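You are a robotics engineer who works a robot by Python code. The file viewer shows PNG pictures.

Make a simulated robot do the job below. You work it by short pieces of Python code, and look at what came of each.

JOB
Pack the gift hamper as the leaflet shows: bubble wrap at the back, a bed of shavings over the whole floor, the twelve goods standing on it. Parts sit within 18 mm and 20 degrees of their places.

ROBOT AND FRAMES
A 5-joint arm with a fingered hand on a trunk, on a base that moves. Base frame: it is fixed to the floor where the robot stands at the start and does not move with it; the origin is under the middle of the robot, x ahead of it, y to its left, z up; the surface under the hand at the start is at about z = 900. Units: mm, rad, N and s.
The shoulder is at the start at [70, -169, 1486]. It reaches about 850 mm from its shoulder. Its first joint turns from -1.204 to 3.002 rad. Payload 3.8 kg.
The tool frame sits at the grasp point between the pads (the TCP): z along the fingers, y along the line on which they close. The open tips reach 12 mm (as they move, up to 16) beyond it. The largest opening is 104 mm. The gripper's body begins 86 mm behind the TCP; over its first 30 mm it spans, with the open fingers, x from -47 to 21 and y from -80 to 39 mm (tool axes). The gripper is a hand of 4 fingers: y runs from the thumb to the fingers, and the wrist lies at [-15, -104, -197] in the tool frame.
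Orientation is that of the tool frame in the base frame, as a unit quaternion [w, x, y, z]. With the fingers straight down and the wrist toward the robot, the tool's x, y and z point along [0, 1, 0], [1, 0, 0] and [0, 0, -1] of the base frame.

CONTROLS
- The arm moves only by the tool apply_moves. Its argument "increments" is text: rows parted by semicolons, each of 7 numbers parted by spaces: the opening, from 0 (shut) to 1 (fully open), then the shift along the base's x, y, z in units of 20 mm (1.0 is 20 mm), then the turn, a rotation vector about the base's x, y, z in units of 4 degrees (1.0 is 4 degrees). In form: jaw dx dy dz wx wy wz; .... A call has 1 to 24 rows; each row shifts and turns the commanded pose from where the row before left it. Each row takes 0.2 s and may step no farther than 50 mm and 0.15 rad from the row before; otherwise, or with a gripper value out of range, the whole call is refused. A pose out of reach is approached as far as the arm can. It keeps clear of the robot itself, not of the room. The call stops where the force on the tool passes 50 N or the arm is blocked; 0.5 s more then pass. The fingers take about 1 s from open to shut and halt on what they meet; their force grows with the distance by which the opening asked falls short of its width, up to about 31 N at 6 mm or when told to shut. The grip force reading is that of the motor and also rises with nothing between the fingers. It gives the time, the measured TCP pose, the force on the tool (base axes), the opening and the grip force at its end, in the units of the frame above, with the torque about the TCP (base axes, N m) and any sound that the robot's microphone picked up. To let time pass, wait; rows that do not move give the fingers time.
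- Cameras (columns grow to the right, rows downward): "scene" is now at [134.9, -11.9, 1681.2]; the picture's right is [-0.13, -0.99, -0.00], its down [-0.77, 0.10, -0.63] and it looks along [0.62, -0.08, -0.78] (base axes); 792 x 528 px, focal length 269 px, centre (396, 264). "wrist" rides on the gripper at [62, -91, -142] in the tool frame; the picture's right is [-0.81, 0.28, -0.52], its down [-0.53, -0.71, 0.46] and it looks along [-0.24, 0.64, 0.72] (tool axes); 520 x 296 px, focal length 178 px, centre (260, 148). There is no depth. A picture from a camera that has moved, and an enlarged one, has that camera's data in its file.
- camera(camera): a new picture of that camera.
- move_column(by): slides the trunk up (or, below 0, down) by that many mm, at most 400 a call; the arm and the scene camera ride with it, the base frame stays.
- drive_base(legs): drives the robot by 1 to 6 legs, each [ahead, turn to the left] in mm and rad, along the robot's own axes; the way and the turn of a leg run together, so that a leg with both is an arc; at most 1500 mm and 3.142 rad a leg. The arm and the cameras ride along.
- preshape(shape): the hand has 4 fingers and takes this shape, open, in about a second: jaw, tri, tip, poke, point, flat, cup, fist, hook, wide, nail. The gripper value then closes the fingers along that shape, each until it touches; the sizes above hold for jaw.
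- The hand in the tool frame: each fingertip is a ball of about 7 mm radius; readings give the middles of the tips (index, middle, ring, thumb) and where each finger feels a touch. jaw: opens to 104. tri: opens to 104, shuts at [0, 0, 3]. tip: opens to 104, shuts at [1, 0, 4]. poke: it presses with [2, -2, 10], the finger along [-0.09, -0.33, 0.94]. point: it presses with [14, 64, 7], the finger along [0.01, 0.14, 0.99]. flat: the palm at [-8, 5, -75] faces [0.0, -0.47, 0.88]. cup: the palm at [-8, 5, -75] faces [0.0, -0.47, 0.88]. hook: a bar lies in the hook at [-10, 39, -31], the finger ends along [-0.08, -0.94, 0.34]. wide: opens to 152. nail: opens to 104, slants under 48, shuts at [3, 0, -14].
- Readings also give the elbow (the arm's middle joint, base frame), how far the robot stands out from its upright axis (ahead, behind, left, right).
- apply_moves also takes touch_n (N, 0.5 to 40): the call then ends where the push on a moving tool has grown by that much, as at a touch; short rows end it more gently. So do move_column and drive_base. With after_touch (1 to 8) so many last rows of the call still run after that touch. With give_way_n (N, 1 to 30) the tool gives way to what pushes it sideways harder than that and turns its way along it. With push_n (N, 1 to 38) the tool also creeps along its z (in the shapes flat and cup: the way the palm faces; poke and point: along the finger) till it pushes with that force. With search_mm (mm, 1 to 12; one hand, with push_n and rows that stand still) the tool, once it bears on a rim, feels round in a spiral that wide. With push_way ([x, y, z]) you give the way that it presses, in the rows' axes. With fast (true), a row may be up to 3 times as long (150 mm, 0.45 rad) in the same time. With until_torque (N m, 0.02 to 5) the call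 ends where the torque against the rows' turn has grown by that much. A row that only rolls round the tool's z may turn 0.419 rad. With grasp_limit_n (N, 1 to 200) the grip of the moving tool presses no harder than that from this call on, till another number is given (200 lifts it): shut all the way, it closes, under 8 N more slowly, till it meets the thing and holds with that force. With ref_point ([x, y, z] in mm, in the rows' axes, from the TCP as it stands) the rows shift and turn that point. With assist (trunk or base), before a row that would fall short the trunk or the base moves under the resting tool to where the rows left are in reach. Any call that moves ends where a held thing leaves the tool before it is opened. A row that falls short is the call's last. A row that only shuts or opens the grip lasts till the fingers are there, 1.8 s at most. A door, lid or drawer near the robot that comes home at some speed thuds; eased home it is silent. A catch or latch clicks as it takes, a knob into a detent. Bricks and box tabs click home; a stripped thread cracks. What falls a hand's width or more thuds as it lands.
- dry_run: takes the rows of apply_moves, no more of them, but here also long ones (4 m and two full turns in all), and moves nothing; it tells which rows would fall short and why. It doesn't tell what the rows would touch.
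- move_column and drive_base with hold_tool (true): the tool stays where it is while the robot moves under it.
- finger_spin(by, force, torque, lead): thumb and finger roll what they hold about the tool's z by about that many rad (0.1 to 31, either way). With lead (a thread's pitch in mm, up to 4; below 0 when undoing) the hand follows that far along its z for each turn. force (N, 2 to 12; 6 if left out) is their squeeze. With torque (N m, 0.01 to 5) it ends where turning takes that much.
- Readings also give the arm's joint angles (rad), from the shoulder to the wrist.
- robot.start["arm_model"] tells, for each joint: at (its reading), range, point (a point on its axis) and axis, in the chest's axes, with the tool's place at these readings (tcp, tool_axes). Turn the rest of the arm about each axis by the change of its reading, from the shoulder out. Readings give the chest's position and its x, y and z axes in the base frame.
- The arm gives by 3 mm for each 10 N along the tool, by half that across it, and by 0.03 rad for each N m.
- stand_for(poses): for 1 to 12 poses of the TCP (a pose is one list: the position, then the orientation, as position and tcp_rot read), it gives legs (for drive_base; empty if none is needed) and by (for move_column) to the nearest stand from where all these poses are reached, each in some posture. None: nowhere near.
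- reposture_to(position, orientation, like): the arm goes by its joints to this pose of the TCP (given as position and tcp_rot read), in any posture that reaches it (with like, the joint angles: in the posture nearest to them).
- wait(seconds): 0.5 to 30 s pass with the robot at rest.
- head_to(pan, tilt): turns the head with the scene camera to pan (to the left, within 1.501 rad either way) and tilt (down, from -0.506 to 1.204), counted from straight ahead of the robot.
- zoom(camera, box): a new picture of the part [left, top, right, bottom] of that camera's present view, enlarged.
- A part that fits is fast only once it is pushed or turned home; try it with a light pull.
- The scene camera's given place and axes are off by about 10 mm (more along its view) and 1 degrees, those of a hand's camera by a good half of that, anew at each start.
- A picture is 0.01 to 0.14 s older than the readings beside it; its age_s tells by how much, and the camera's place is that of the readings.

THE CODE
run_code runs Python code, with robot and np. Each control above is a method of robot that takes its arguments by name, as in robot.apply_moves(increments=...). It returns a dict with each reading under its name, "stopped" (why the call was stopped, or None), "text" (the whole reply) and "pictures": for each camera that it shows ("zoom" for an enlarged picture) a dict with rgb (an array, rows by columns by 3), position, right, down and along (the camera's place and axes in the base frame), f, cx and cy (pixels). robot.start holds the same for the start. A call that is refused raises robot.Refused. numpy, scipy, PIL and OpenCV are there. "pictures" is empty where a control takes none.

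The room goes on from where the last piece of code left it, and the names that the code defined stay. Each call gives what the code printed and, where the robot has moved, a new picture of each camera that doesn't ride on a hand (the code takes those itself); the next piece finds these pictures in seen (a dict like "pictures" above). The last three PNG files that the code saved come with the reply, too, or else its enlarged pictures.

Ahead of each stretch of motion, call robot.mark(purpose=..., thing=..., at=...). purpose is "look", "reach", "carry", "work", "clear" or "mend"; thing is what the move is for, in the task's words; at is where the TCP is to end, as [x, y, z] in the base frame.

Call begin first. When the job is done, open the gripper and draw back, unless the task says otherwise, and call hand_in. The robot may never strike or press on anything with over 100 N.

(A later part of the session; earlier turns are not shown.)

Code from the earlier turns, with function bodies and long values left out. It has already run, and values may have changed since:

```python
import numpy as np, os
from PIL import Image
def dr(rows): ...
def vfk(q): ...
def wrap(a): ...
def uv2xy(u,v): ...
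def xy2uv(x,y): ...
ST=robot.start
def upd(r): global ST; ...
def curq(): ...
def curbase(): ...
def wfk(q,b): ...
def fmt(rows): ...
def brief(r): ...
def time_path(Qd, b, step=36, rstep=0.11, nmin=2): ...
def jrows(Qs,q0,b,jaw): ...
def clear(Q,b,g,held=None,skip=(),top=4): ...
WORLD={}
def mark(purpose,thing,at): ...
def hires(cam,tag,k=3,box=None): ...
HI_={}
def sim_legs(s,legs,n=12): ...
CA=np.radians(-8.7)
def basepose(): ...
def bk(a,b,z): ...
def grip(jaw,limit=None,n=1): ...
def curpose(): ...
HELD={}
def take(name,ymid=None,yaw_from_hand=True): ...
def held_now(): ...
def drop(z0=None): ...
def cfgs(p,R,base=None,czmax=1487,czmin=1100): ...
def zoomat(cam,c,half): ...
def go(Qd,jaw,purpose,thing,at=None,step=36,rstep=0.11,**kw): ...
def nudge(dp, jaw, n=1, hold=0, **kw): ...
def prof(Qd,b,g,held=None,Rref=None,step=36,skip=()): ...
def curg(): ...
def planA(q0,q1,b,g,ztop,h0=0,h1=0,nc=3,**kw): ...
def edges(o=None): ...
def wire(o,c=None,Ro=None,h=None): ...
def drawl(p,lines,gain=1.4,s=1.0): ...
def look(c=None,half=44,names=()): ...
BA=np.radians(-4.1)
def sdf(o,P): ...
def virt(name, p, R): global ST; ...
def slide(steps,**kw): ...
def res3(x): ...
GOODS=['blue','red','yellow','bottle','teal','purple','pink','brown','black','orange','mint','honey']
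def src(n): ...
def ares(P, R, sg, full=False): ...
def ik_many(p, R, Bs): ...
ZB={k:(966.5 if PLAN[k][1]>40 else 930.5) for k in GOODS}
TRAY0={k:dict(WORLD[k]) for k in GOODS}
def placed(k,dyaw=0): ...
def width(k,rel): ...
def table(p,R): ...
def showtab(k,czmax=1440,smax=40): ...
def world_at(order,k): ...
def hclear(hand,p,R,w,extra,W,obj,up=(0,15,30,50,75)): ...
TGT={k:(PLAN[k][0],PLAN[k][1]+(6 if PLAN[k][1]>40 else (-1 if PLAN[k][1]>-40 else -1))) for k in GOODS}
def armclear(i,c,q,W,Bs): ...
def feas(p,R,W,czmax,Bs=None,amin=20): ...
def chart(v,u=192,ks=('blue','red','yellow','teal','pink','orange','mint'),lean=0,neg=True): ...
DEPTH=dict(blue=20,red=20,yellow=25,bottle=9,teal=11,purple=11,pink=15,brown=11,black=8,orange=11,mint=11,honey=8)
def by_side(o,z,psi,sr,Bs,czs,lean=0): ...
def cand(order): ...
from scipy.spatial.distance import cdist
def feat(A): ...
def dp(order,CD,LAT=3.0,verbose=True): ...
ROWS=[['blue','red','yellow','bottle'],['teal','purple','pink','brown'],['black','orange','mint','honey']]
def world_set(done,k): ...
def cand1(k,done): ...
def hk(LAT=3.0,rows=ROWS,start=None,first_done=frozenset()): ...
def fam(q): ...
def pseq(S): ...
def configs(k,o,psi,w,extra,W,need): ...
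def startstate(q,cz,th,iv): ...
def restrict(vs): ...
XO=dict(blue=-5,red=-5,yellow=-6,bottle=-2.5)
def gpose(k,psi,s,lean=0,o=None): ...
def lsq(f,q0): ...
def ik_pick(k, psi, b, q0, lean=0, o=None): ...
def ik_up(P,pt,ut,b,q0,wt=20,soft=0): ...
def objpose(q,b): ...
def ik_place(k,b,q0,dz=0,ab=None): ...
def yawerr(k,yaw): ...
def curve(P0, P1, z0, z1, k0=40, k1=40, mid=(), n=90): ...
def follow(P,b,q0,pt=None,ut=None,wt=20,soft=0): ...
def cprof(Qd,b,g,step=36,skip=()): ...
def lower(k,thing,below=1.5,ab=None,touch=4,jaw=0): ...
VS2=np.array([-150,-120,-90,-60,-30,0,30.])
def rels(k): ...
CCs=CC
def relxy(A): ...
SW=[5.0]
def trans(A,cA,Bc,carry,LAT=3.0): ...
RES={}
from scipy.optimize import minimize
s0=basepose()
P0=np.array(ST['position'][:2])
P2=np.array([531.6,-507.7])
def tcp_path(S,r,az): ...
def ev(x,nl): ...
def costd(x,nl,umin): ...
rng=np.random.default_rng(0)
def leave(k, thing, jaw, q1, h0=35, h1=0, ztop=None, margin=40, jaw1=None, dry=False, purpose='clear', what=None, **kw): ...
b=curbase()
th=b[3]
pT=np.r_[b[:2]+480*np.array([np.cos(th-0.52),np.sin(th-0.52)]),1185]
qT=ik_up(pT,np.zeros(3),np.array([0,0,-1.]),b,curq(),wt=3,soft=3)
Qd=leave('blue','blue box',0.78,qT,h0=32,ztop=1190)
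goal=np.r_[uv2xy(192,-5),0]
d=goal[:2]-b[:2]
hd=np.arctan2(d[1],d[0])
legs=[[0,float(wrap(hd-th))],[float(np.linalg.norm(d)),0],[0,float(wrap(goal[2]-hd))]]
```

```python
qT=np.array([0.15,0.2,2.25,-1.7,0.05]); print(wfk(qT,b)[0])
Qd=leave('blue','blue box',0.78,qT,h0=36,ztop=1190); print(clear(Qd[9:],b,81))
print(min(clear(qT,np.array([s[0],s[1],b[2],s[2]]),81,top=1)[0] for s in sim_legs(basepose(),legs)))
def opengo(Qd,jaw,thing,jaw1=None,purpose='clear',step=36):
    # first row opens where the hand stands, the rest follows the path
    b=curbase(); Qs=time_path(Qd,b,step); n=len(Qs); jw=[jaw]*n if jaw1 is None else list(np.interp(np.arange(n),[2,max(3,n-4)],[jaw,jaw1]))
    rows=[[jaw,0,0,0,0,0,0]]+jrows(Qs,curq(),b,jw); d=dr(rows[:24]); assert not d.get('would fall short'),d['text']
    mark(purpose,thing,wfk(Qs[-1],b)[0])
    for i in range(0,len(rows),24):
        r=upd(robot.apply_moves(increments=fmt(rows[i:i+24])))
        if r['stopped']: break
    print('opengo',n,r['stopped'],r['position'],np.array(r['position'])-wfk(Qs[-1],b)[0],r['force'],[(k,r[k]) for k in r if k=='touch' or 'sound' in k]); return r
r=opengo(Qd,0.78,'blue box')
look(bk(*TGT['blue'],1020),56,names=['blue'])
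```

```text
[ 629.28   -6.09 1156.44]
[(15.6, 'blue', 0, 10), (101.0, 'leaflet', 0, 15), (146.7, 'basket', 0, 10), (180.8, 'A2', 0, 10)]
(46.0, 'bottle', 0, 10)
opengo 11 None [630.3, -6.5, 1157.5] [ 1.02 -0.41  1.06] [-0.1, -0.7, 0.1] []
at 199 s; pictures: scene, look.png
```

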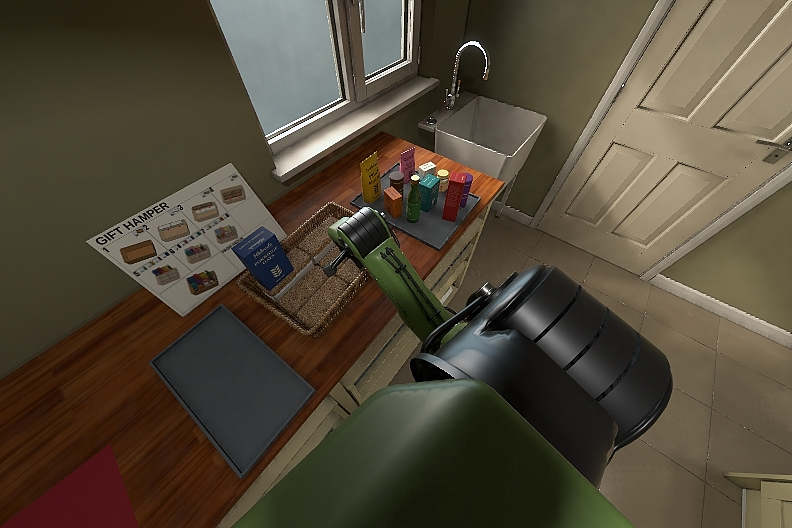

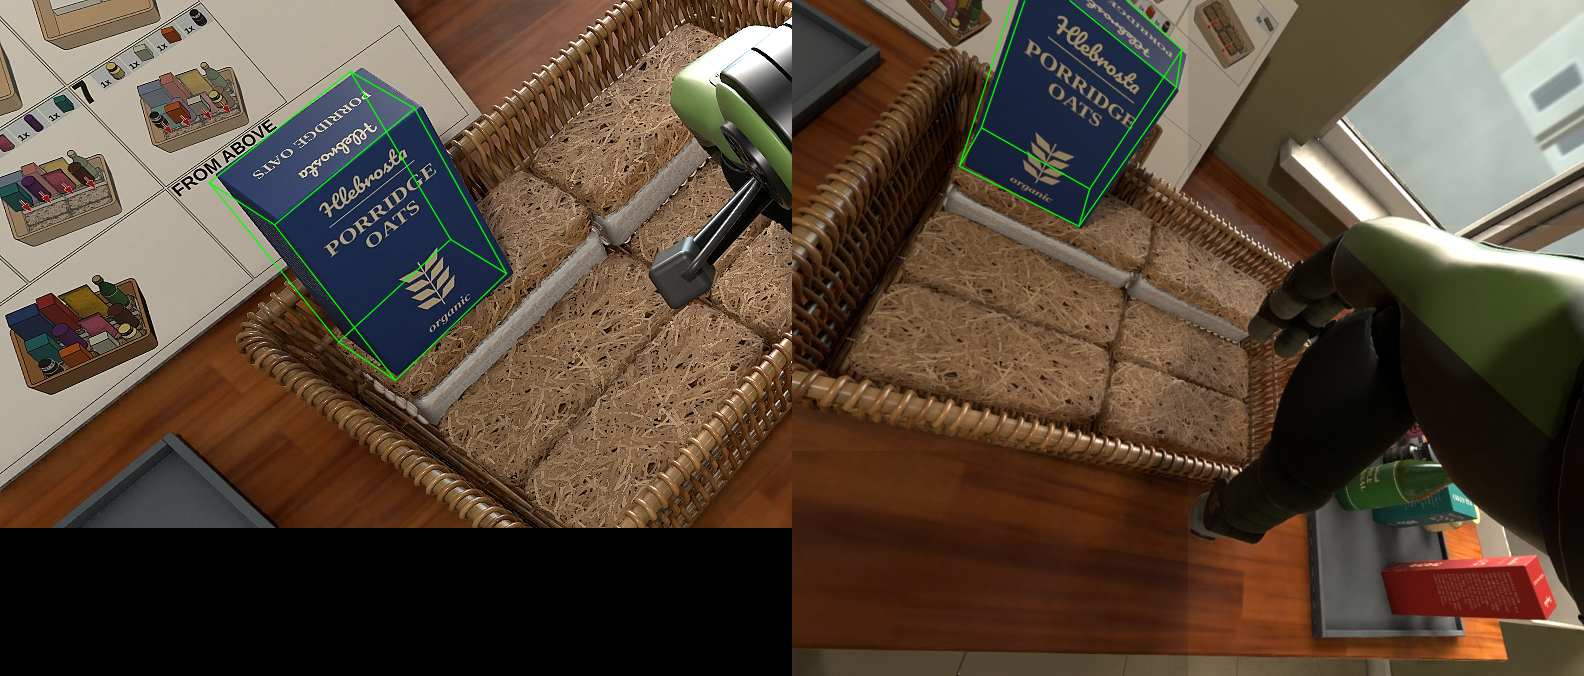

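```python
goal=np.r_[uv2xy(191,-5),0]; XO['red']=-3
def curve_th(k,psi,s,xy,lean=0,o=None,W=None,sg=1,ths=np.arange(-30,66,1.)):
    Bs=np.array([[*xy,t] for t in np.radians(ths)]); i,c,q=ik_many(*gpose(k,psi,np.radians(s),lean,o),Bs); m=fam(q)*sg>0; o_=np.argsort(i[m])
    return [(ths[a],round(b_),x) for a,b_,x in zip(i[m][o_],c[m][o_],q[m][o_])]
for s in (34,38,42):
    print('s',s,'pick',[(t,c) for t,c,q in curve_th('red',WORLD['red']['yaw'],s,goal[:2])][::3])
    print('   place',[(t,c,q[[0,4]].round(2).tolist()) for t,c,q in curve_th('red',BA,s,goal[:2],o=placed('red'))][::2])
```

```text
s 34 pick [(np.float64(-18.0), 1078), (np.float64(-16.0), 1288), (np.float64(-13.0), 1340), (np.float64(-10.0), 1378), (np.float64(-7.0), 1408), (np.float64(-4.0), 1433), (np.float64(-1.0), 1455), (np.float64(2.0), 1474)]
   place [(np.float64(43.0), 1448, [-0.78, 2.87]), (np.float64(45.0), 1465, [-0.78, 2.81]), (np.float64(47.0), 1482, [-0.77, 2.75])]
s 38 pick [(np.float64(-17.0), 1092), (np.float64(-16.0), 1250), (np.float64(-13.0), 1315), (np.float64(-10.0), 1357), (np.float64(-7.0), 1390), (np.float64(-4.0), 1416), (np.float64(-1.0), 1439), (np.float64(2.0), 1458), (np.float64(5.0), 1475)]
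   place [(np.float64(41.0), 1419, [-0.71, 2.89]), (np.float64(43.0), 1439, [-0.71, 2.82]), (np.float64(45.0), 1459, [-0.71, 2.75]), (np.float64(47.0), 1479, [-0.7, 2.68])]
s 42 pick [(np.float64(-16.0), 1111), (np.float64(-15.0), 1235), (np.float64(-12.0), 1304), (np.float64(-9.0), 1347), (np.float64(-6.0), 1380), (np.float64(-3.0), 1406), (np.float64(0.0), 1428), (np.float64(3.0), 1448), (np.float64(6.0), 1464), (np.float64(9.0), 1479)]
   place [(np.float64(40.0), 1398, [-0.65, 2.88]), (np.float64(42.0), 1421, [-0.65, 2.81]), (np.float64(44.0), 1444, [-0.65, 2.73]), (np.float64(46.0), 1467, [-0.64, 2.65])]
at 199 s; pictures: none, as the robot has not moved
```

```python
_sdf1=sdf
def sdf(o,P):
    if 'prof' not in o: return _sdf1(o,P)
    h=P[...,2]-o['z0']; H=o['z1']-o['z0']; e=np.stack([np.hypot(P[...,0]-o['x'],P[...,1]-o['y'])-np.interp(h,*o['prof']),np.abs(h-H/2)-H/2],-1)
    return np.linalg.norm(np.maximum(e,0),axis=-1)+np.minimum(e.max(-1),0)
for D_ in (WORLD,TRAY0): D_['bottle']['prof']=([0,120,170,198],[26,26,14.5,14.5])
goal=np.r_[uv2xy(191,-5),np.radians(-12)]
bb=np.array([goal[0],goal[1],1486,goal[2]])
for ps in (-60,-50,-45,-40,-30):
    q,s,e=ik_pick('bottle',np.radians(ps),bb,np.array([0.3,0.2,1.9,-1.6,0.6])); virt('bottle',*wfk(q,bb)[:2]); q1=ik_place('bottle',bb,np.array([0.9,-0.3,1.1,-1.3,-0.1])); R1=wfk(q1,bb)[1]
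    print(ps,q,round(s,1),round(e,3),q1,round(np.degrees(np.arctan2(R1[1,1],R1[0,1]))),objpose(q1,bb)[2]); HELD.clear()
b=curbase(); d=goal[:2]-b[:2]; hd=np.arctan2(d[1],d[0])
legs=[[0,float(wrap(hd-b[3]))],[float(np.linalg.norm(d)),0],[0,float(wrap(goal[2]-hd))]]; print(legs)
print(min(clear(curq(),np.array([s[0],s[1],b[2],s[2]]),81,top=1)[0] for s in sim_legs(basepose(),legs)))
mark('reach','bottle',gpose('bottle',-0.8,0)[0])
r=upd(robot.drive_base(legs=legs)); brief(r); print(xy2uv(*basepose()[:2]),np.degrees(basepose()[2]))
hires('scene','s2',2); Image.fromarray(drawl(HI_['s2'],[l for n in GOODS for l in wire(WORLD[n])],1.6)).save('look.png')
```

```text
-60 [ 0.15  0.32  1.91 -1.41  1.01] 19.0 0.0 [ 0.74 -0.2   1.21 -1.26  0.3 ] -18 0.0
-50 [ 0.21  0.29  1.87 -1.49  0.74] 9.3 0.0 [ 0.8  -0.2   1.13 -1.29  0.03] -5 0.0
-45 [ 0.23  0.29  1.86 -1.5   0.63] 5.4 0.0 [ 0.82 -0.21  1.11 -1.3  -0.08] 0 0.0
-40 [ 0.24  0.28  1.85 -1.51  0.51] 1.9 0.0 [ 0.83 -0.21  1.09 -1.3  -0.19] 6 0.0
-30 [ 0.25  0.26  1.84 -1.5   0.3 ] -4.6 0.0 [ 0.83 -0.22  1.09 -1.3  -0.38] 15 0.0
[[0, -1.4001291389939932], [402.8635065830508, 0], [0, 1.5147487714411714]]
(52.4, 'bottle', 0, 21)
{'stopped': None, 'time_s': 208.5, 'position': [605.8, -363.1, 1156.0], 'tcp_rot': [0.074, 0.797, 0.597, -0.049], 'force': [-0.4, -0.7, -0.4], 'finger_gap': 80.3, 'finger_force': 0.1, 'joint angles': [0.154, 0.201, 0.0, 2.246, 0.0, -1.703, 0.045], 'robot x, y, heading': [190.1, -30.2, -0.223], 'chest position': [188.1, -30.8, 1485.6]}
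[190.59  -1.99] -12.74382589444024
at 209 s; pictures: scene, look.png
```

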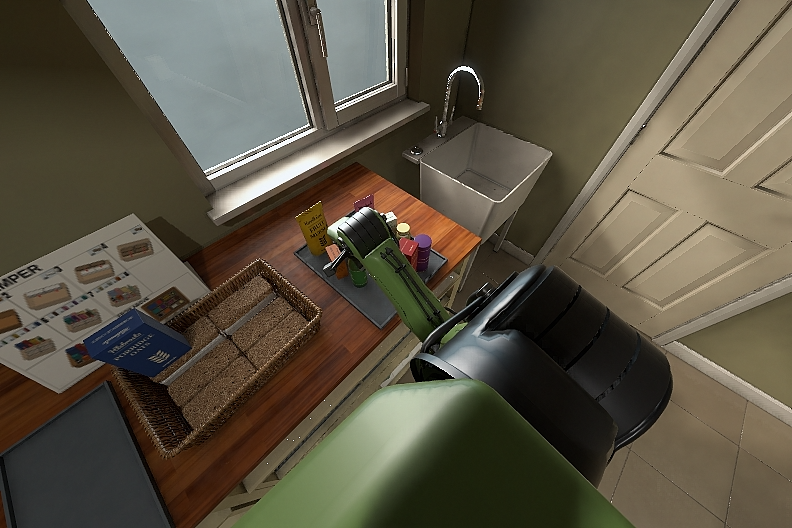

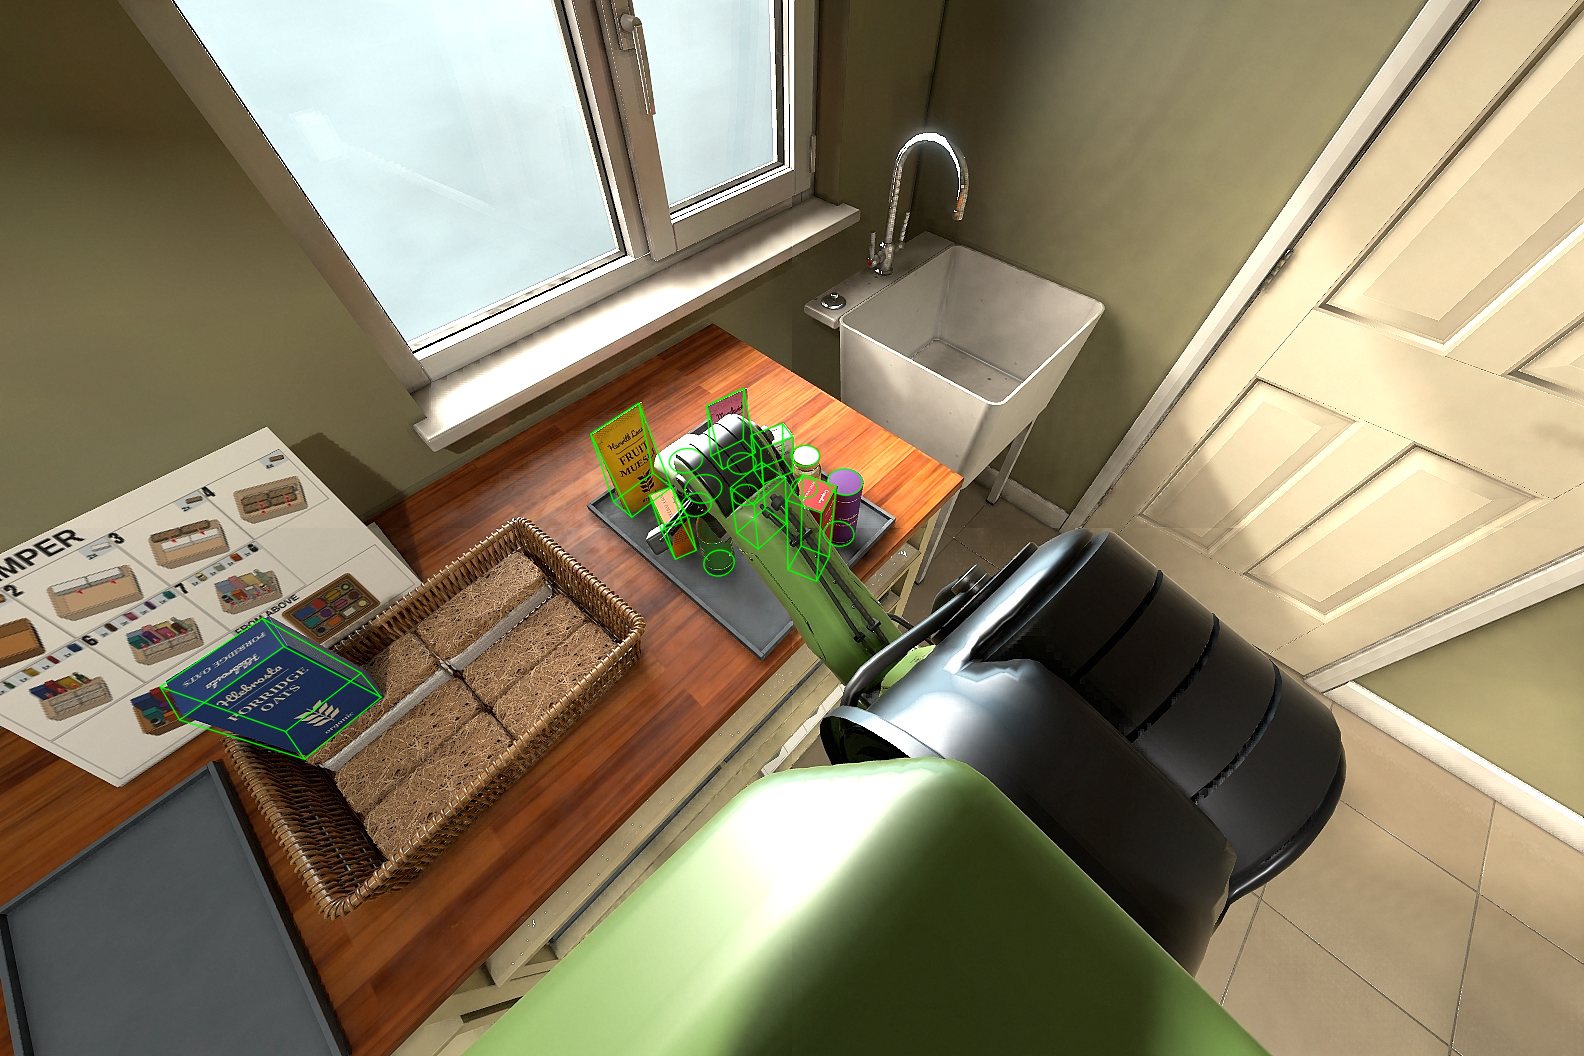

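```python
_wire0=wire
def wire(o,c=None,Ro=None,h=None):
    if 'prof' not in o: return _wire0(o,c,Ro,h)
    if c is None: c=np.array([o['x'],o['y'],o['z0']]);Ro=np.eye(3);h=o['z1']-o['z0']
    a=np.linspace(0,2*np.pi,25); return [c+np.c_[r*np.cos(a),r*np.sin(a),0*a+z]@Ro.T for r,z in ((26,0),(26,100),(14.5,h-18),(14.5,h))]
def wzoom(c,half,names=(),name='wz.png',gain=1.3):
    z=zoomat('wrist',c,half); L=(edges() if HELD else [])+[l for n in names for l in wire(WORLD[n])]; HI_['wz']=z; Image.fromarray(drawl(z,L,gain,2.5)).save(name)
o=WORLD['bottle']; look(np.array([o['x'],o['y'],1030]),44,names=['bottle','red','orange','teal'])
wzoom(np.array([o['x'],o['y'],1040]),50,['bottle','orange'])
```

```text
at 209 s; pictures: look.png, wz.png
```

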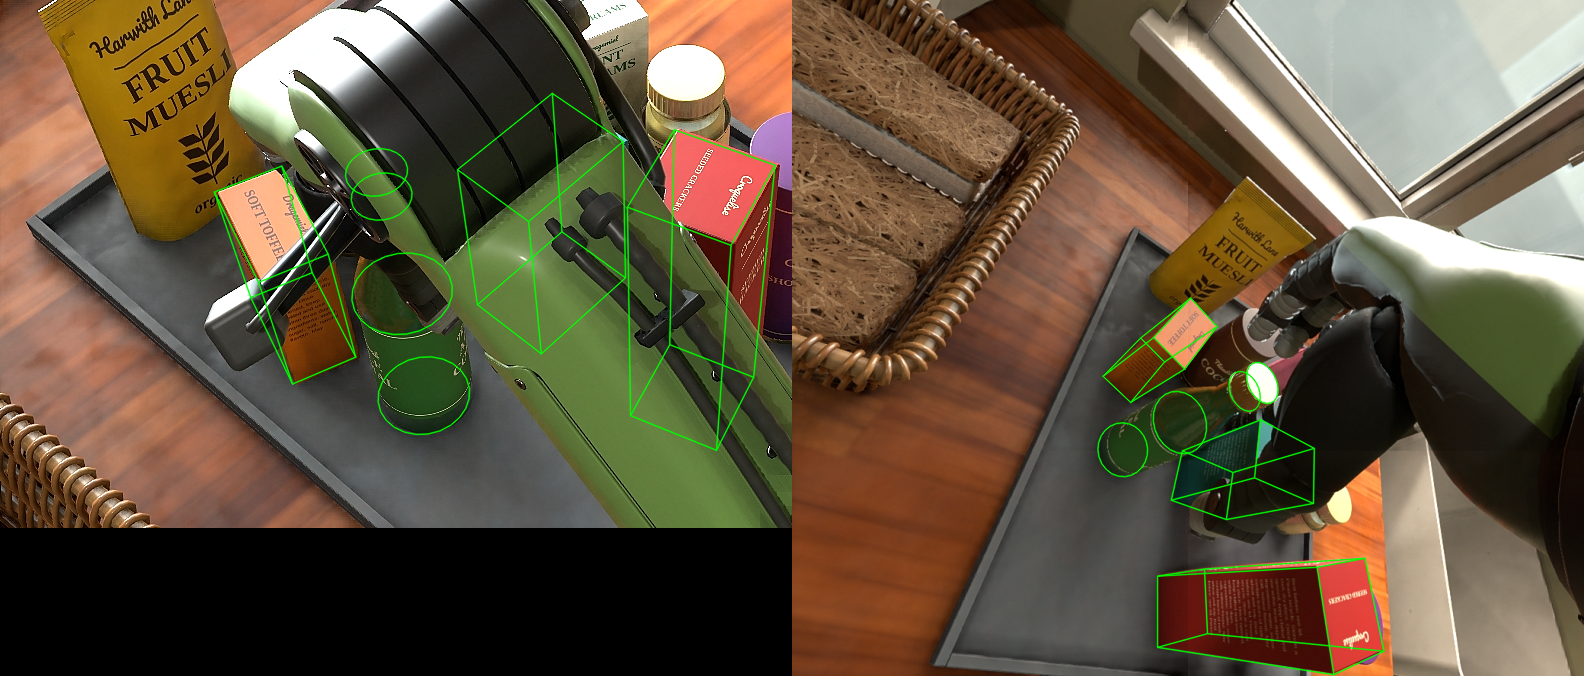

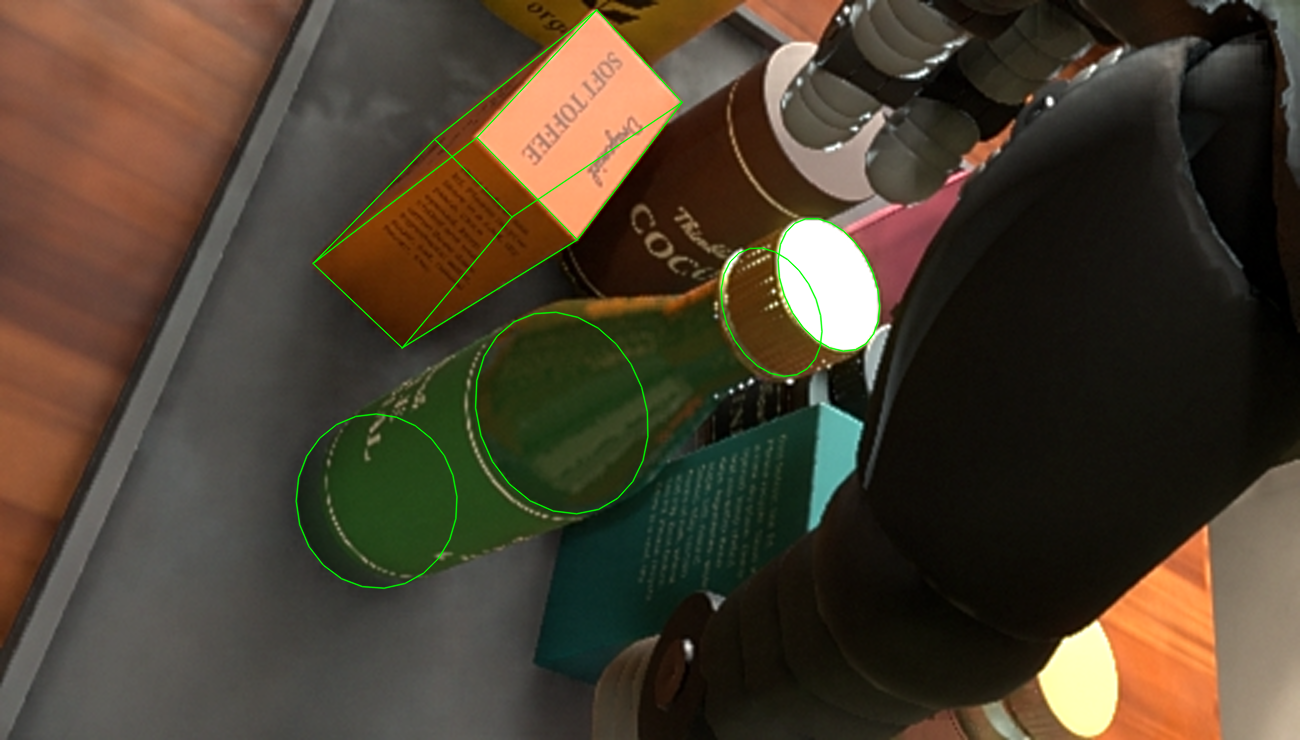

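```python
DEPTH['bottle']=7.5; XO['bottle']=-2
b=curbase(); qg,s,e=ik_pick('bottle',np.radians(-41),b,curq()); print(qg,s,e)
Qd=planA(curq(),qg,b,66,1150,h0=0,h1=22,nc=2,margin=25); prof(Qd,b,66)
def tipsin(o):
    t=np.array(ST['fingertips']); p,R=curpose(); c=R.T@(np.array([o['x'],o['y'],o['z1']])-p); print('top centre in tool',c.round(1),'tips',t.tolist())
r=go(Qd,0.62,'reach','bottle',step=28); tipsin(WORLD['bottle']); look(names=['bottle'])
```

```text
[ 0.25  0.27  1.84 -1.51  0.52] 2.6776296877905117 1.503034585681462e-07
[ 613. -371. 1155.] [-11.   3.  21.] elb 1165 48.0 bottle 21
[ 625. -383. 1153.] [-9.  2. 17.] elb 1169 42.9 bottle 10
[ 638. -397. 1150.] [-7.  1. 12.] elb 1175 38.6 bottle 10
[ 648. -409. 1144.] [-5.  1.  7.] elb 1179 34.5 bottle 10
[ 656. -416. 1134.] [-2.  0.  2.] elb 1182 29.0 bottle 21
[ 659. -419. 1108.] [-0.  0. -0.] elb 1179 18.3 bottle 33
[ 659. -419. 1095.] [-0.  0. -0.] elb 1176 17.0 bottle 35
go 7 rows; stopped None pos [ 659.1 -420.3 1093.4] err [ 0.42 -1.08 -1.4 ] rot err [ 0.17 -0.01 -0.07] F [-0.1, -1.0, -0.3] gap 64.3 0.0 cz 1485.6 []
top centre in tool [-1.  -1.  -8.9] tips [[6.0, 39.1, 4.0], [-11.3, 39.3, 3.2], [-28.5, 39.9, 1.2], [0.0, -40.3, 3.1]]
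at 210 s; pictures: scene, look.png
```

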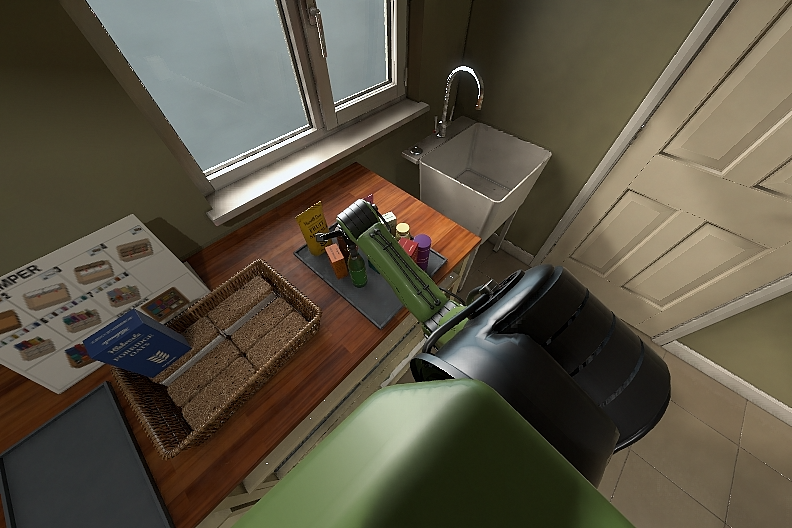

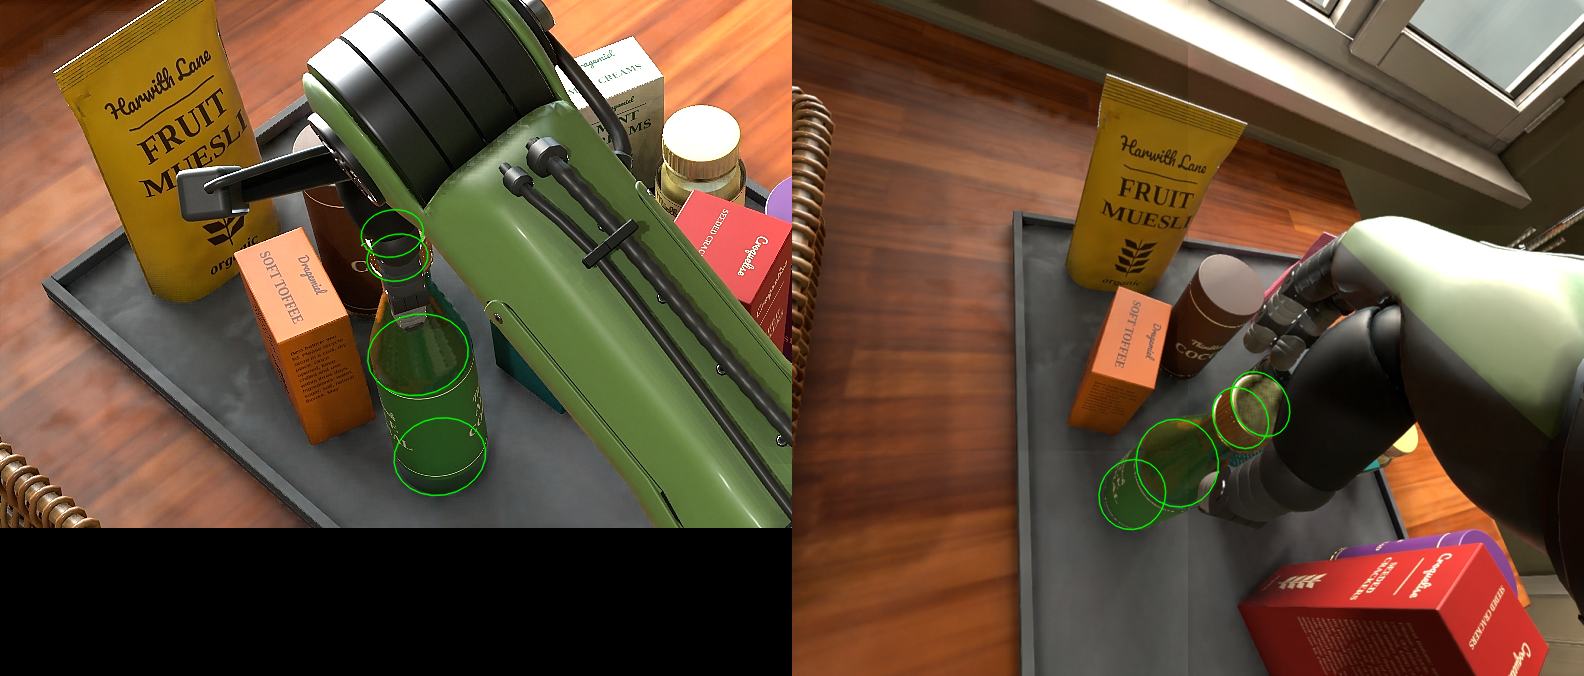

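```python
r=grip(0,18); print(r.get('touch'),r['force'])
take('bottle'); look()
b=curbase(); q0=curq(); c0=objpose(q0,b)[0]; E=bk(*TGT['bottle'],1005)
P=curve(c0,E,975,1010,mid=[np.r_[c0[:2]+[-8,12],1055],np.r_[c0[:2]*0.7+E[:2]*0.3+[-25,25],1055],np.r_[c0[:2]*0.3+E[:2]*0.7+[-15,15],1050]],k0=55,k1=40); Qd=follow(P,b,q0); cprof(Qd,b,curg())
```

```text
{'stopped': None, 'time_s': 213.2, 'position': [659.2, -419.1, 1094.0], 'tcp_rot': [-0.01, 0.91, 0.414, 0.024], 'force': [-0.4, -0.3, 0.4], 'finger_gap': 14.0, 'finger_force': 16.0, 'joint angles': [0.253, 0.267, 0.0, 1.843, 0.0, -1.506, 0.518], 'robot x, y, heading': [190.2, -30.2, -0.225], 'chest position': [188.0, -31.0, 1485.6]}
   mean force : [-0.03, -0.14, 0.11]
   touch : [[5.7, 8.4, 4.5], [-9.6, 7.1, 4.4], None, [-0.3, -19.5, 2.7]]
   joints allow a turn about the tool's z of : [0.0, 0.0]
[[7.5, 11.4, 4.8], [-10.5, 11.9, 5.3], [-28.6, 4.7, 0.1], [-0.3, -24.4, 2.3]]
[[5.7, 8.4, 4.5], [-9.6, 7.1, 4.4], None, [-0.3, -19.5, 2.7]] [-0.4, -0.3, 0.4]
held bottle bottom centre in tool [-12.28  -0.63 189.14]
held at [ 387.57 -112.73] 904.4742833608943 yaw 4.1 tilt 8.537736462515939e-07
[ 655. -421.  928.] yaw 3 tilt 0.0 [ 0.28  0.28  1.89 -1.58  0.53] [(8.7, 'counter', 58), (24.4, 'orange', 68)]
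[ 655. -421.  964.] yaw 2 tilt 0.0 [ 0.34  0.28  1.95 -1.7   0.54] [(24.4, 'orange', 68), (35.2, 'counter', 60)]
[ 655. -419. 1000.] yaw 1 tilt 0.0 [ 0.41  0.29  2.   -1.82  0.53] [(24.4, 'orange', 58), (39.7, 'teal', 65)]
[ 662. -401. 1029.] yaw 5 tilt 0.0 [ 0.48  0.25  2.03 -1.9   0.45] [(23.8, 'orange', 58), (45.7, 'teal', 65)]
[ 676. -378. 1041.] yaw 11 tilt 0.0 [ 0.52  0.18  2.02 -1.91  0.35] [(35.9, 'orange', 67), (65.2, 'teal', 65)]
[ 694. -355. 1046.] yaw 17 tilt 0.0 [ 0.56  0.12  1.98 -1.9   0.25] [(42.8, 'orange', 67), (86.9, 'basket', 60)]
[ 714. -331. 1049.] yaw 24 tilt 0.0 [ 0.59  0.05  1.93 -1.87  0.16] [(46.6, 'orange', 66), (69.1, 'basket', 60)]
[ 737. -306. 1049.] yaw 30 tilt 0.0 [ 0.63 -0.02  1.85 -1.83  0.07] [(54.8, 'basket', 60), (56.4, 'orange', 65)]
[ 763. -281. 1049.] yaw 36 tilt 0.0 [ 0.68 -0.08  1.75 -1.78 -0.01] [(49.0, 'basket', 59), (76.7, 'orange', 64)]
[ 790. -257. 1047.] yaw 40 tilt 0.0 [ 0.72 -0.13  1.63 -1.72 -0.07] [(47.1, 'basket', 67), (87.8, 'A1', 58)]
[ 817. -234. 1043.] yaw 44 tilt 0.0 [ 0.78 -0.17  1.49 -1.64 -0.11] [(43.4, 'basket', 65), (77.4, 'A1', 58)]
[ 845. -213. 1037.] yaw 48 tilt 0.0 [ 0.84 -0.2   1.33 -1.55 -0.14] [(37.4, 'basket', 64), (70.6, 'A1', 66)]
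[ 868. -195. 1020.] yaw 49 tilt 0.0 [ 0.88 -0.23  1.17 -1.43 -0.15] [(32.0, 'basket', 64), (54.3, 'A1', 65)]
[ 871. -193. 1005.] yaw 50 tilt 0.0 [ 0.87 -0.23  1.13 -1.38 -0.16] [(23.9, 'basket', 67), (39.0, 'A1', 62)]
at 213 s; pictures: scene, look.png
```

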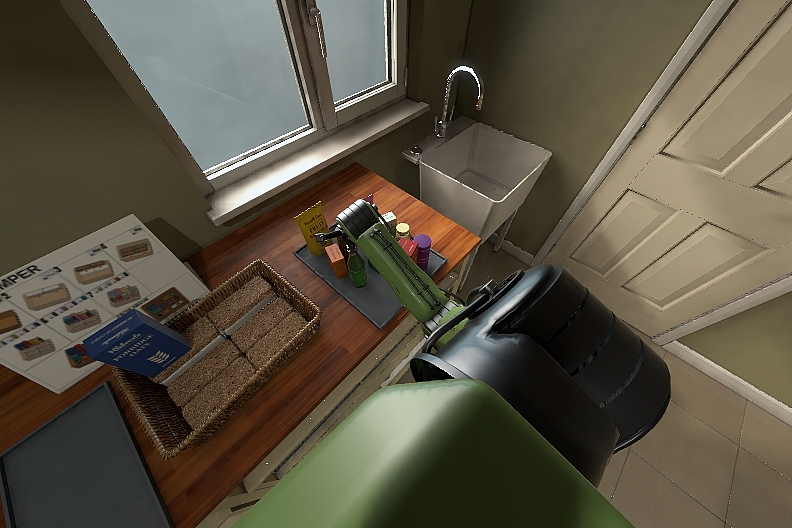

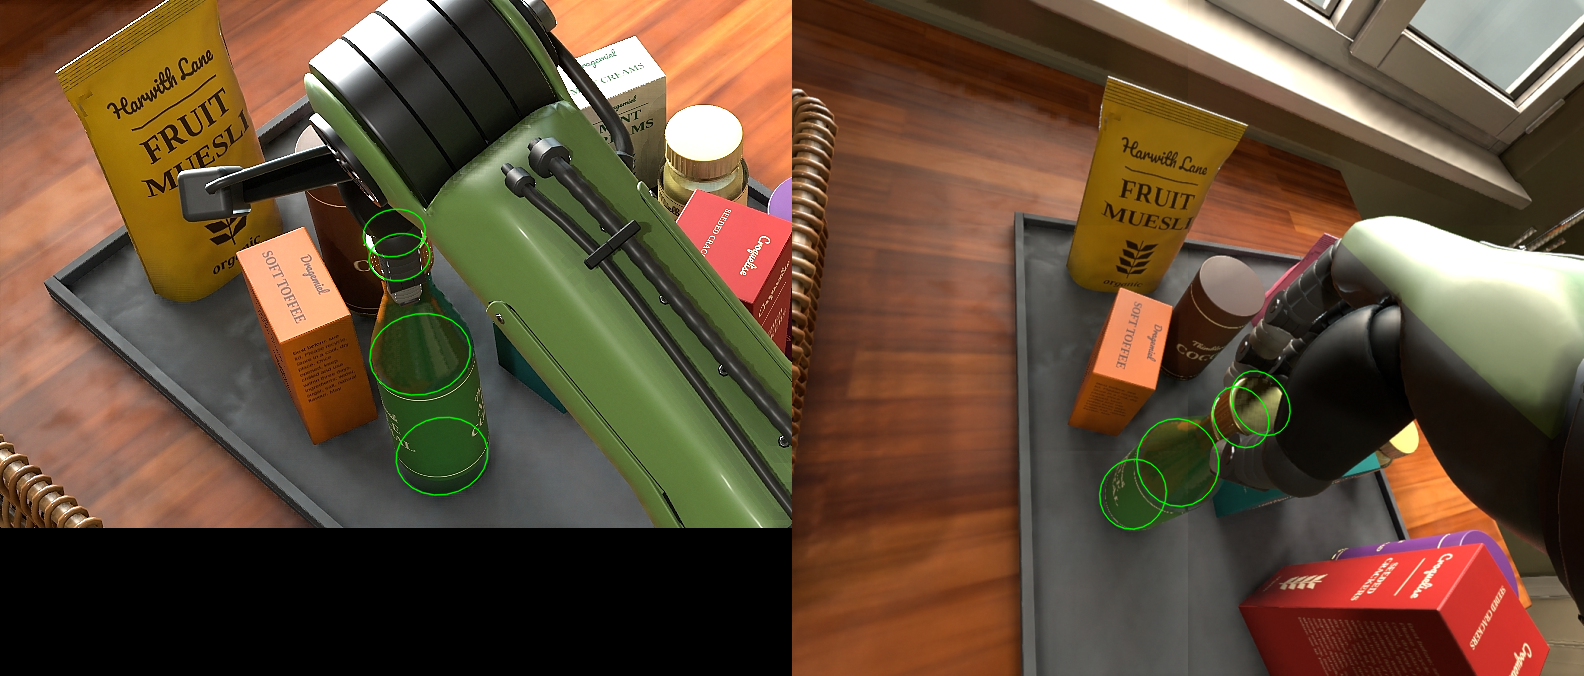

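```python
HELD['ct'][1]-=4.3; HELD['S'][:,1]-=4.3; c0=objpose(q0,b)[0]
P=curve(c0,E,965,1008,mid=[np.r_[c0[:2]+[-8,16],1040],np.r_[c0[:2]*0.7+E[:2]*0.3+[-20,25],1050],np.r_[c0[:2]*0.3+E[:2]*0.7+[-15,15],1050]],k0=50,k1=40); Qd=follow(P,b,q0)
print(clear(Qd[6:],b,curg(),HELD['S']),Qd[:,3].min())
r=go(Qd,0,'carry','bottle',at=wfk(ik_place('bottle',b,Qd[-1]),b)[0],step=30); print(r['torque'])
look(bk(*TGT['bottle'],1070),50,names=['A1'])
```

```text
[(23.9, 'basket', 41, 67), (27.6, 'orange', 5, 58), (39.0, 'A1', 41, 62), (41.7, 'teal', 0, 65)] -1.8782315582371347
go 16 rows; stopped None pos [ 877.5 -191.7 1194.1] err [ 1.67 -1.29 -0.43] rot err [ 0.11 -0.18  0.17] F [-0.9, 0.5, -4.2] gap 11.8 18.1 cz 1485.4 [('touch', [[3.8, 8.0, 5.4], [-10.6, 6.5, 5.3], None, [-0.2, -19.8, 3.1]])]
[-0.04, 0.01, 0.03]
held at [146.09  86.83] 1004.5494837669796 yaw 49.62762988644087 tilt 0.20732886880665893
at 217 s; pictures: scene, look.png
```

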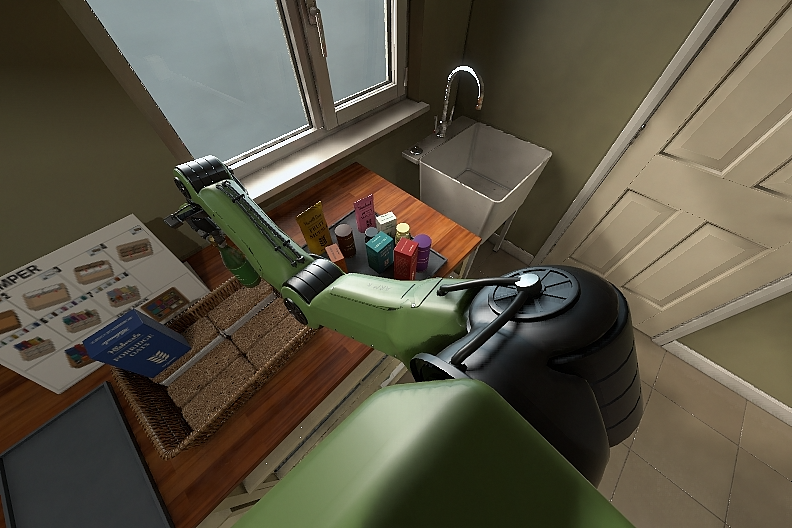

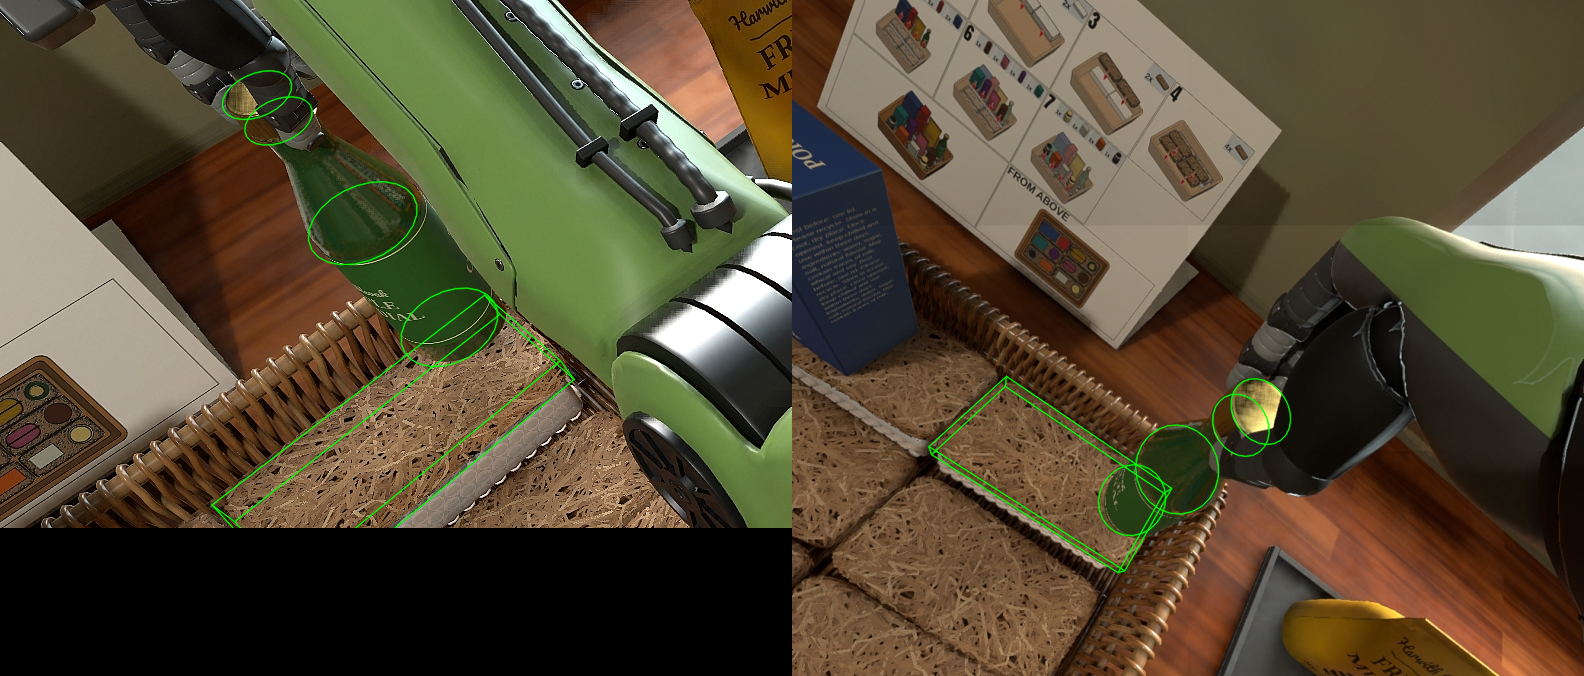

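```python
ZB['bottle']=968
r=lower('bottle','bottle',below=2.5,ab=(144.5,84.5))
look(bk(*TGT['bottle'],1050),50,names=['A1'])
```

```text
lower stopped in row 6: the force on the tool changed by as much as was asked; the commanded pose now lies on the row's line, as far along as the tool got F [-0.7, -0.4, -4.1] [-0.02, -0.02, -0.03] at [143.28  83.66] 971.8 yaw err 49.5 tilt 0.5 [[4.0, 7.8, 4.4], [-8.3, 7.4, 5.4], None, [-0.4, -19.6, 2.6]] []
held at [143.28  83.66] 971.8062674949816 yaw 49.483484268662124 tilt 0.4804446377969301
at 219 s; pictures: scene, look.png
```

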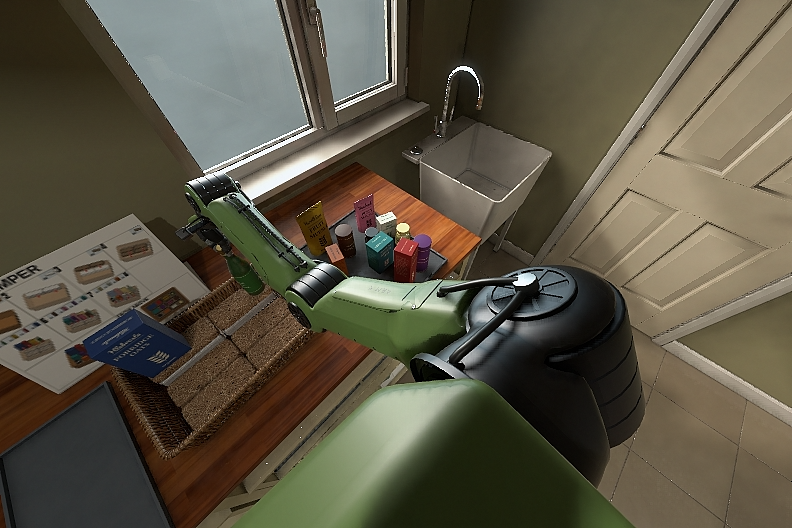

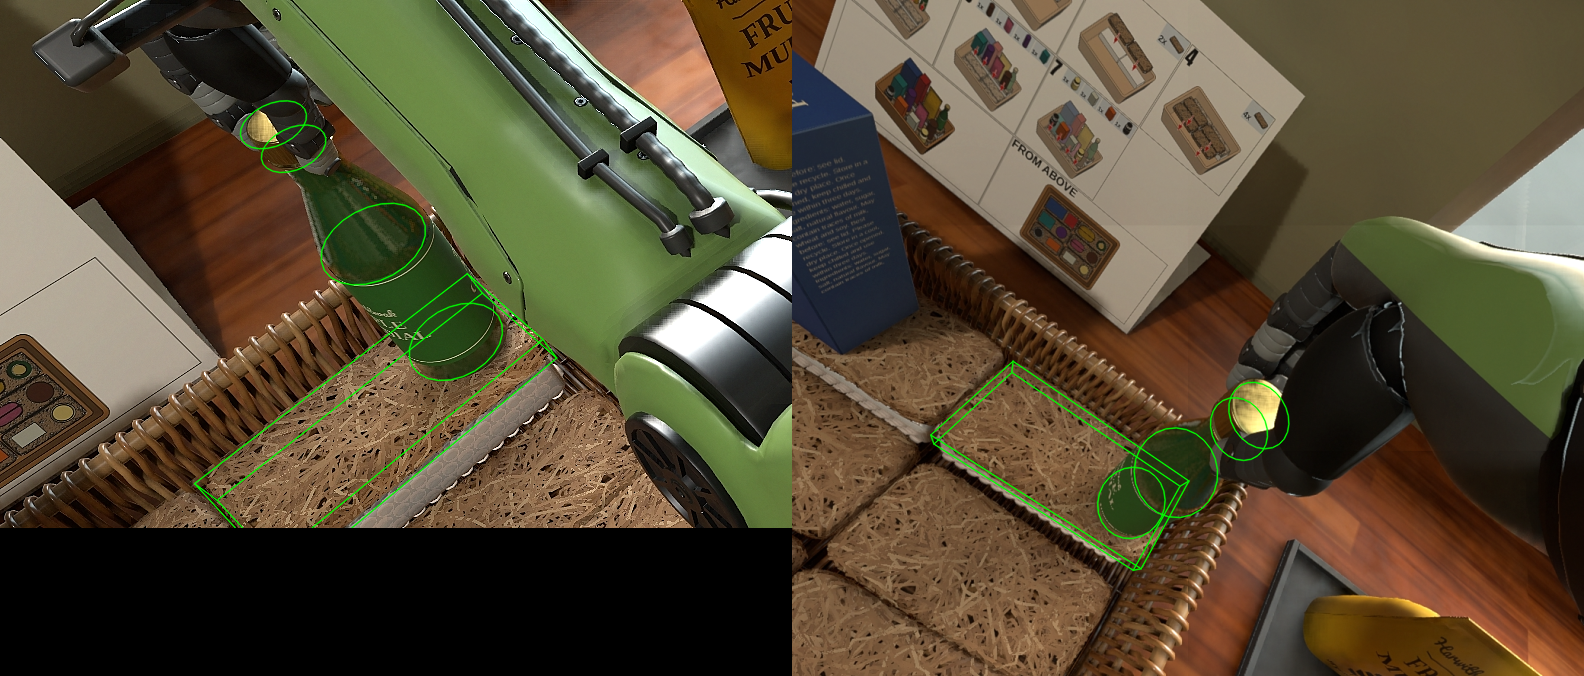

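```python
r=nudge([0,0,-2.5],0,n=2,hold=2); print(r.get('mean force'),held_now())
```

```text
nudge stopped None moved [-0.98  0.12 -0.81] rot [ 0.02 -0.    0.07] F [0.4, -0.2, 1.8] gap 11.7 [[6.0, 11.3, 4.1], [-9.7, 11.5, 4.6], [-27.9, 3.9, 0.1], [0.0, -25.1, 3.2]] [('touch', [[4.2, 8.3, 4.9], [-8.0, 7.9, 4.6], None, [-0.3, -19.1, 2.2]])]
[-0.29, 0.32, 0.81] (array([ 869.92, -190.2 ,  971.51]), np.float64(0.7920912265152049), np.float64(0.4804446377969301))
at 220 s; pictures: scene
```

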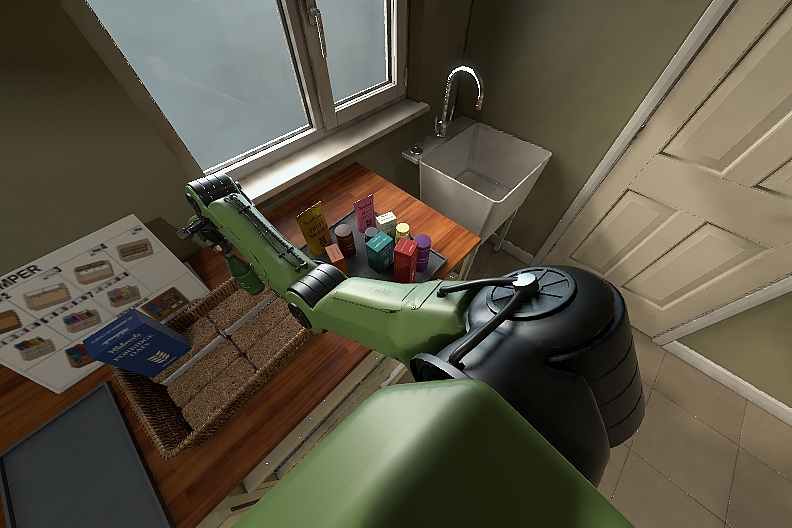

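```python
ZB.update({k:970.5 for k in ROWS[0]})
drop()
def cfg_out(p,R,base=None,sg=1):
    bb=basepose() if base is None else np.array(base); L=[(c,q) for c,q in cfgs(p,R,bb,czmax=1500,czmin=1150) if fam(q)*sg>0]; return sorted(L,key=lambda x:-x[0])
b=curbase()
for s in (38,40,42): print(s,cfg_out(*gpose('red',WORLD['red']['yaw'],np.radians(s))))
cz,qg=cfg_out(*gpose('red',WORLD['red']['yaw'],np.radians(40)))[0]
Qd=planA(curq(),qg,b,62,1250,h0=25,h1=0,margin=45); prof(Qd,b,70)
print([clear(qg,np.r_[b[:2],c,b[3]],80,top=3) for c in (cz+40,cz)])
print(dr(jrows(time_path(Qd,b),curq(),b,0.7)[:24])['text'])
```

```text
set bottle [142.44  82.8 ] 971.5062674949817 49.483484268662124 tilt 0.4804446377969301
38 [(1318.1100519816748, array([-0.7 ,  1.92,  1.45,  0.94,  2.1 ]))]
40 [(1304.2125596040937, array([-0.67,  1.92,  1.43,  0.99,  2.14]))]
42 [(1289.1357469846837, array([-0.65,  1.92,  1.41,  1.04,  2.18]))]
[ 876. -189. 1184.] [-37.  -4.  -5.] elb 1299 12.6 bottle 34
[ 868. -203. 1196.] [-36.  -7.  -9.] elb 1280 20.0 bottle 33
[ 854. -219. 1200.] [-35. -10. -14.] elb 1255 29.3 bottle 10
[ 836. -235. 1201.] [-34. -13. -20.] elb 1230 33.2 bottle 10
[ 815. -252. 1200.] [-33. -17. -25.] elb 1207 43.8 bottle 10
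[ 791. -271. 1199.] [-33. -20. -30.] elb 1186 63.1 bottle 10
[ 764. -293. 1196.] [-32. -24. -35.] elb 1169 90.4 bottle 10
[ 737. -315. 1193.] [-32. -27. -40.] elb 1157 123.4 bottle 10
[ 711. -339. 1189.] [-31. -31. -43.] elb 1152 158.6 bottle 10
[ 685. -362. 1186.] [-29. -34. -45.] elb 1157 163.7 red 52
[ 664. -381. 1183.] [-27. -36. -45.] elb 1171 143.7 red 36
[ 647. -397. 1181.] [-25. -37. -44.] elb 1195 122.2 red 36
[ 633. -411. 1181.] [-22. -38. -42.] elb 1225 105.0 red 35
[ 620. -423. 1181.] [-19. -37. -39.] elb 1263 91.3 red 34
[ 609. -435. 1183.] [-16. -35. -35.] elb 1305 80.9 red 33
[ 598. -446. 1187.] [-13. -32. -30.] elb 1351 75.7 red 33
[ 590. -455. 1193.] [-11. -28. -26.] elb 1394 75.3 red 33
[ 582. -463. 1199.] [ -9. -24. -22.] elb 1432 77.6 red 33
[ 575. -470. 1207.] [ -7. -20. -18.] elb 1466 84.3 red 33
[ 567. -477. 1216.] [ -6. -15. -14.] elb 1495 93.8 red 33
[ 559. -485. 1227.] [ -4. -11.  -9.] elb 1519 105.8 red 33
[ 549. -493. 1240.] [-3. -7. -5.] elb 1538 120.3 red 33
[ 537. -502. 1255.] [-1. -2. -1.] elb 1553 134.0 red 32
[ 531. -505. 1263.] [ 0.  0. -0.] elb 1558 141.9 red 32
[[(15.8, 'red', 0, 32), (74.5, 'teal', 0, 32), (80.0, 'purple', 0, 32)], [(7.1, 'red', 0, 38), (41.0, 'teal', 0, 32), (57.5, 'purple', 0, 36)]]
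every row is in reach
fingertips at the last pose, as now bent (base frame): [[541.0, -496.0, 1261.0], [543.0, -508.0, 1251.0], [539.0, -526.0, 1243.0], [506.0, -508.0, 1258.0]]
at 220 s; pictures: scene
```

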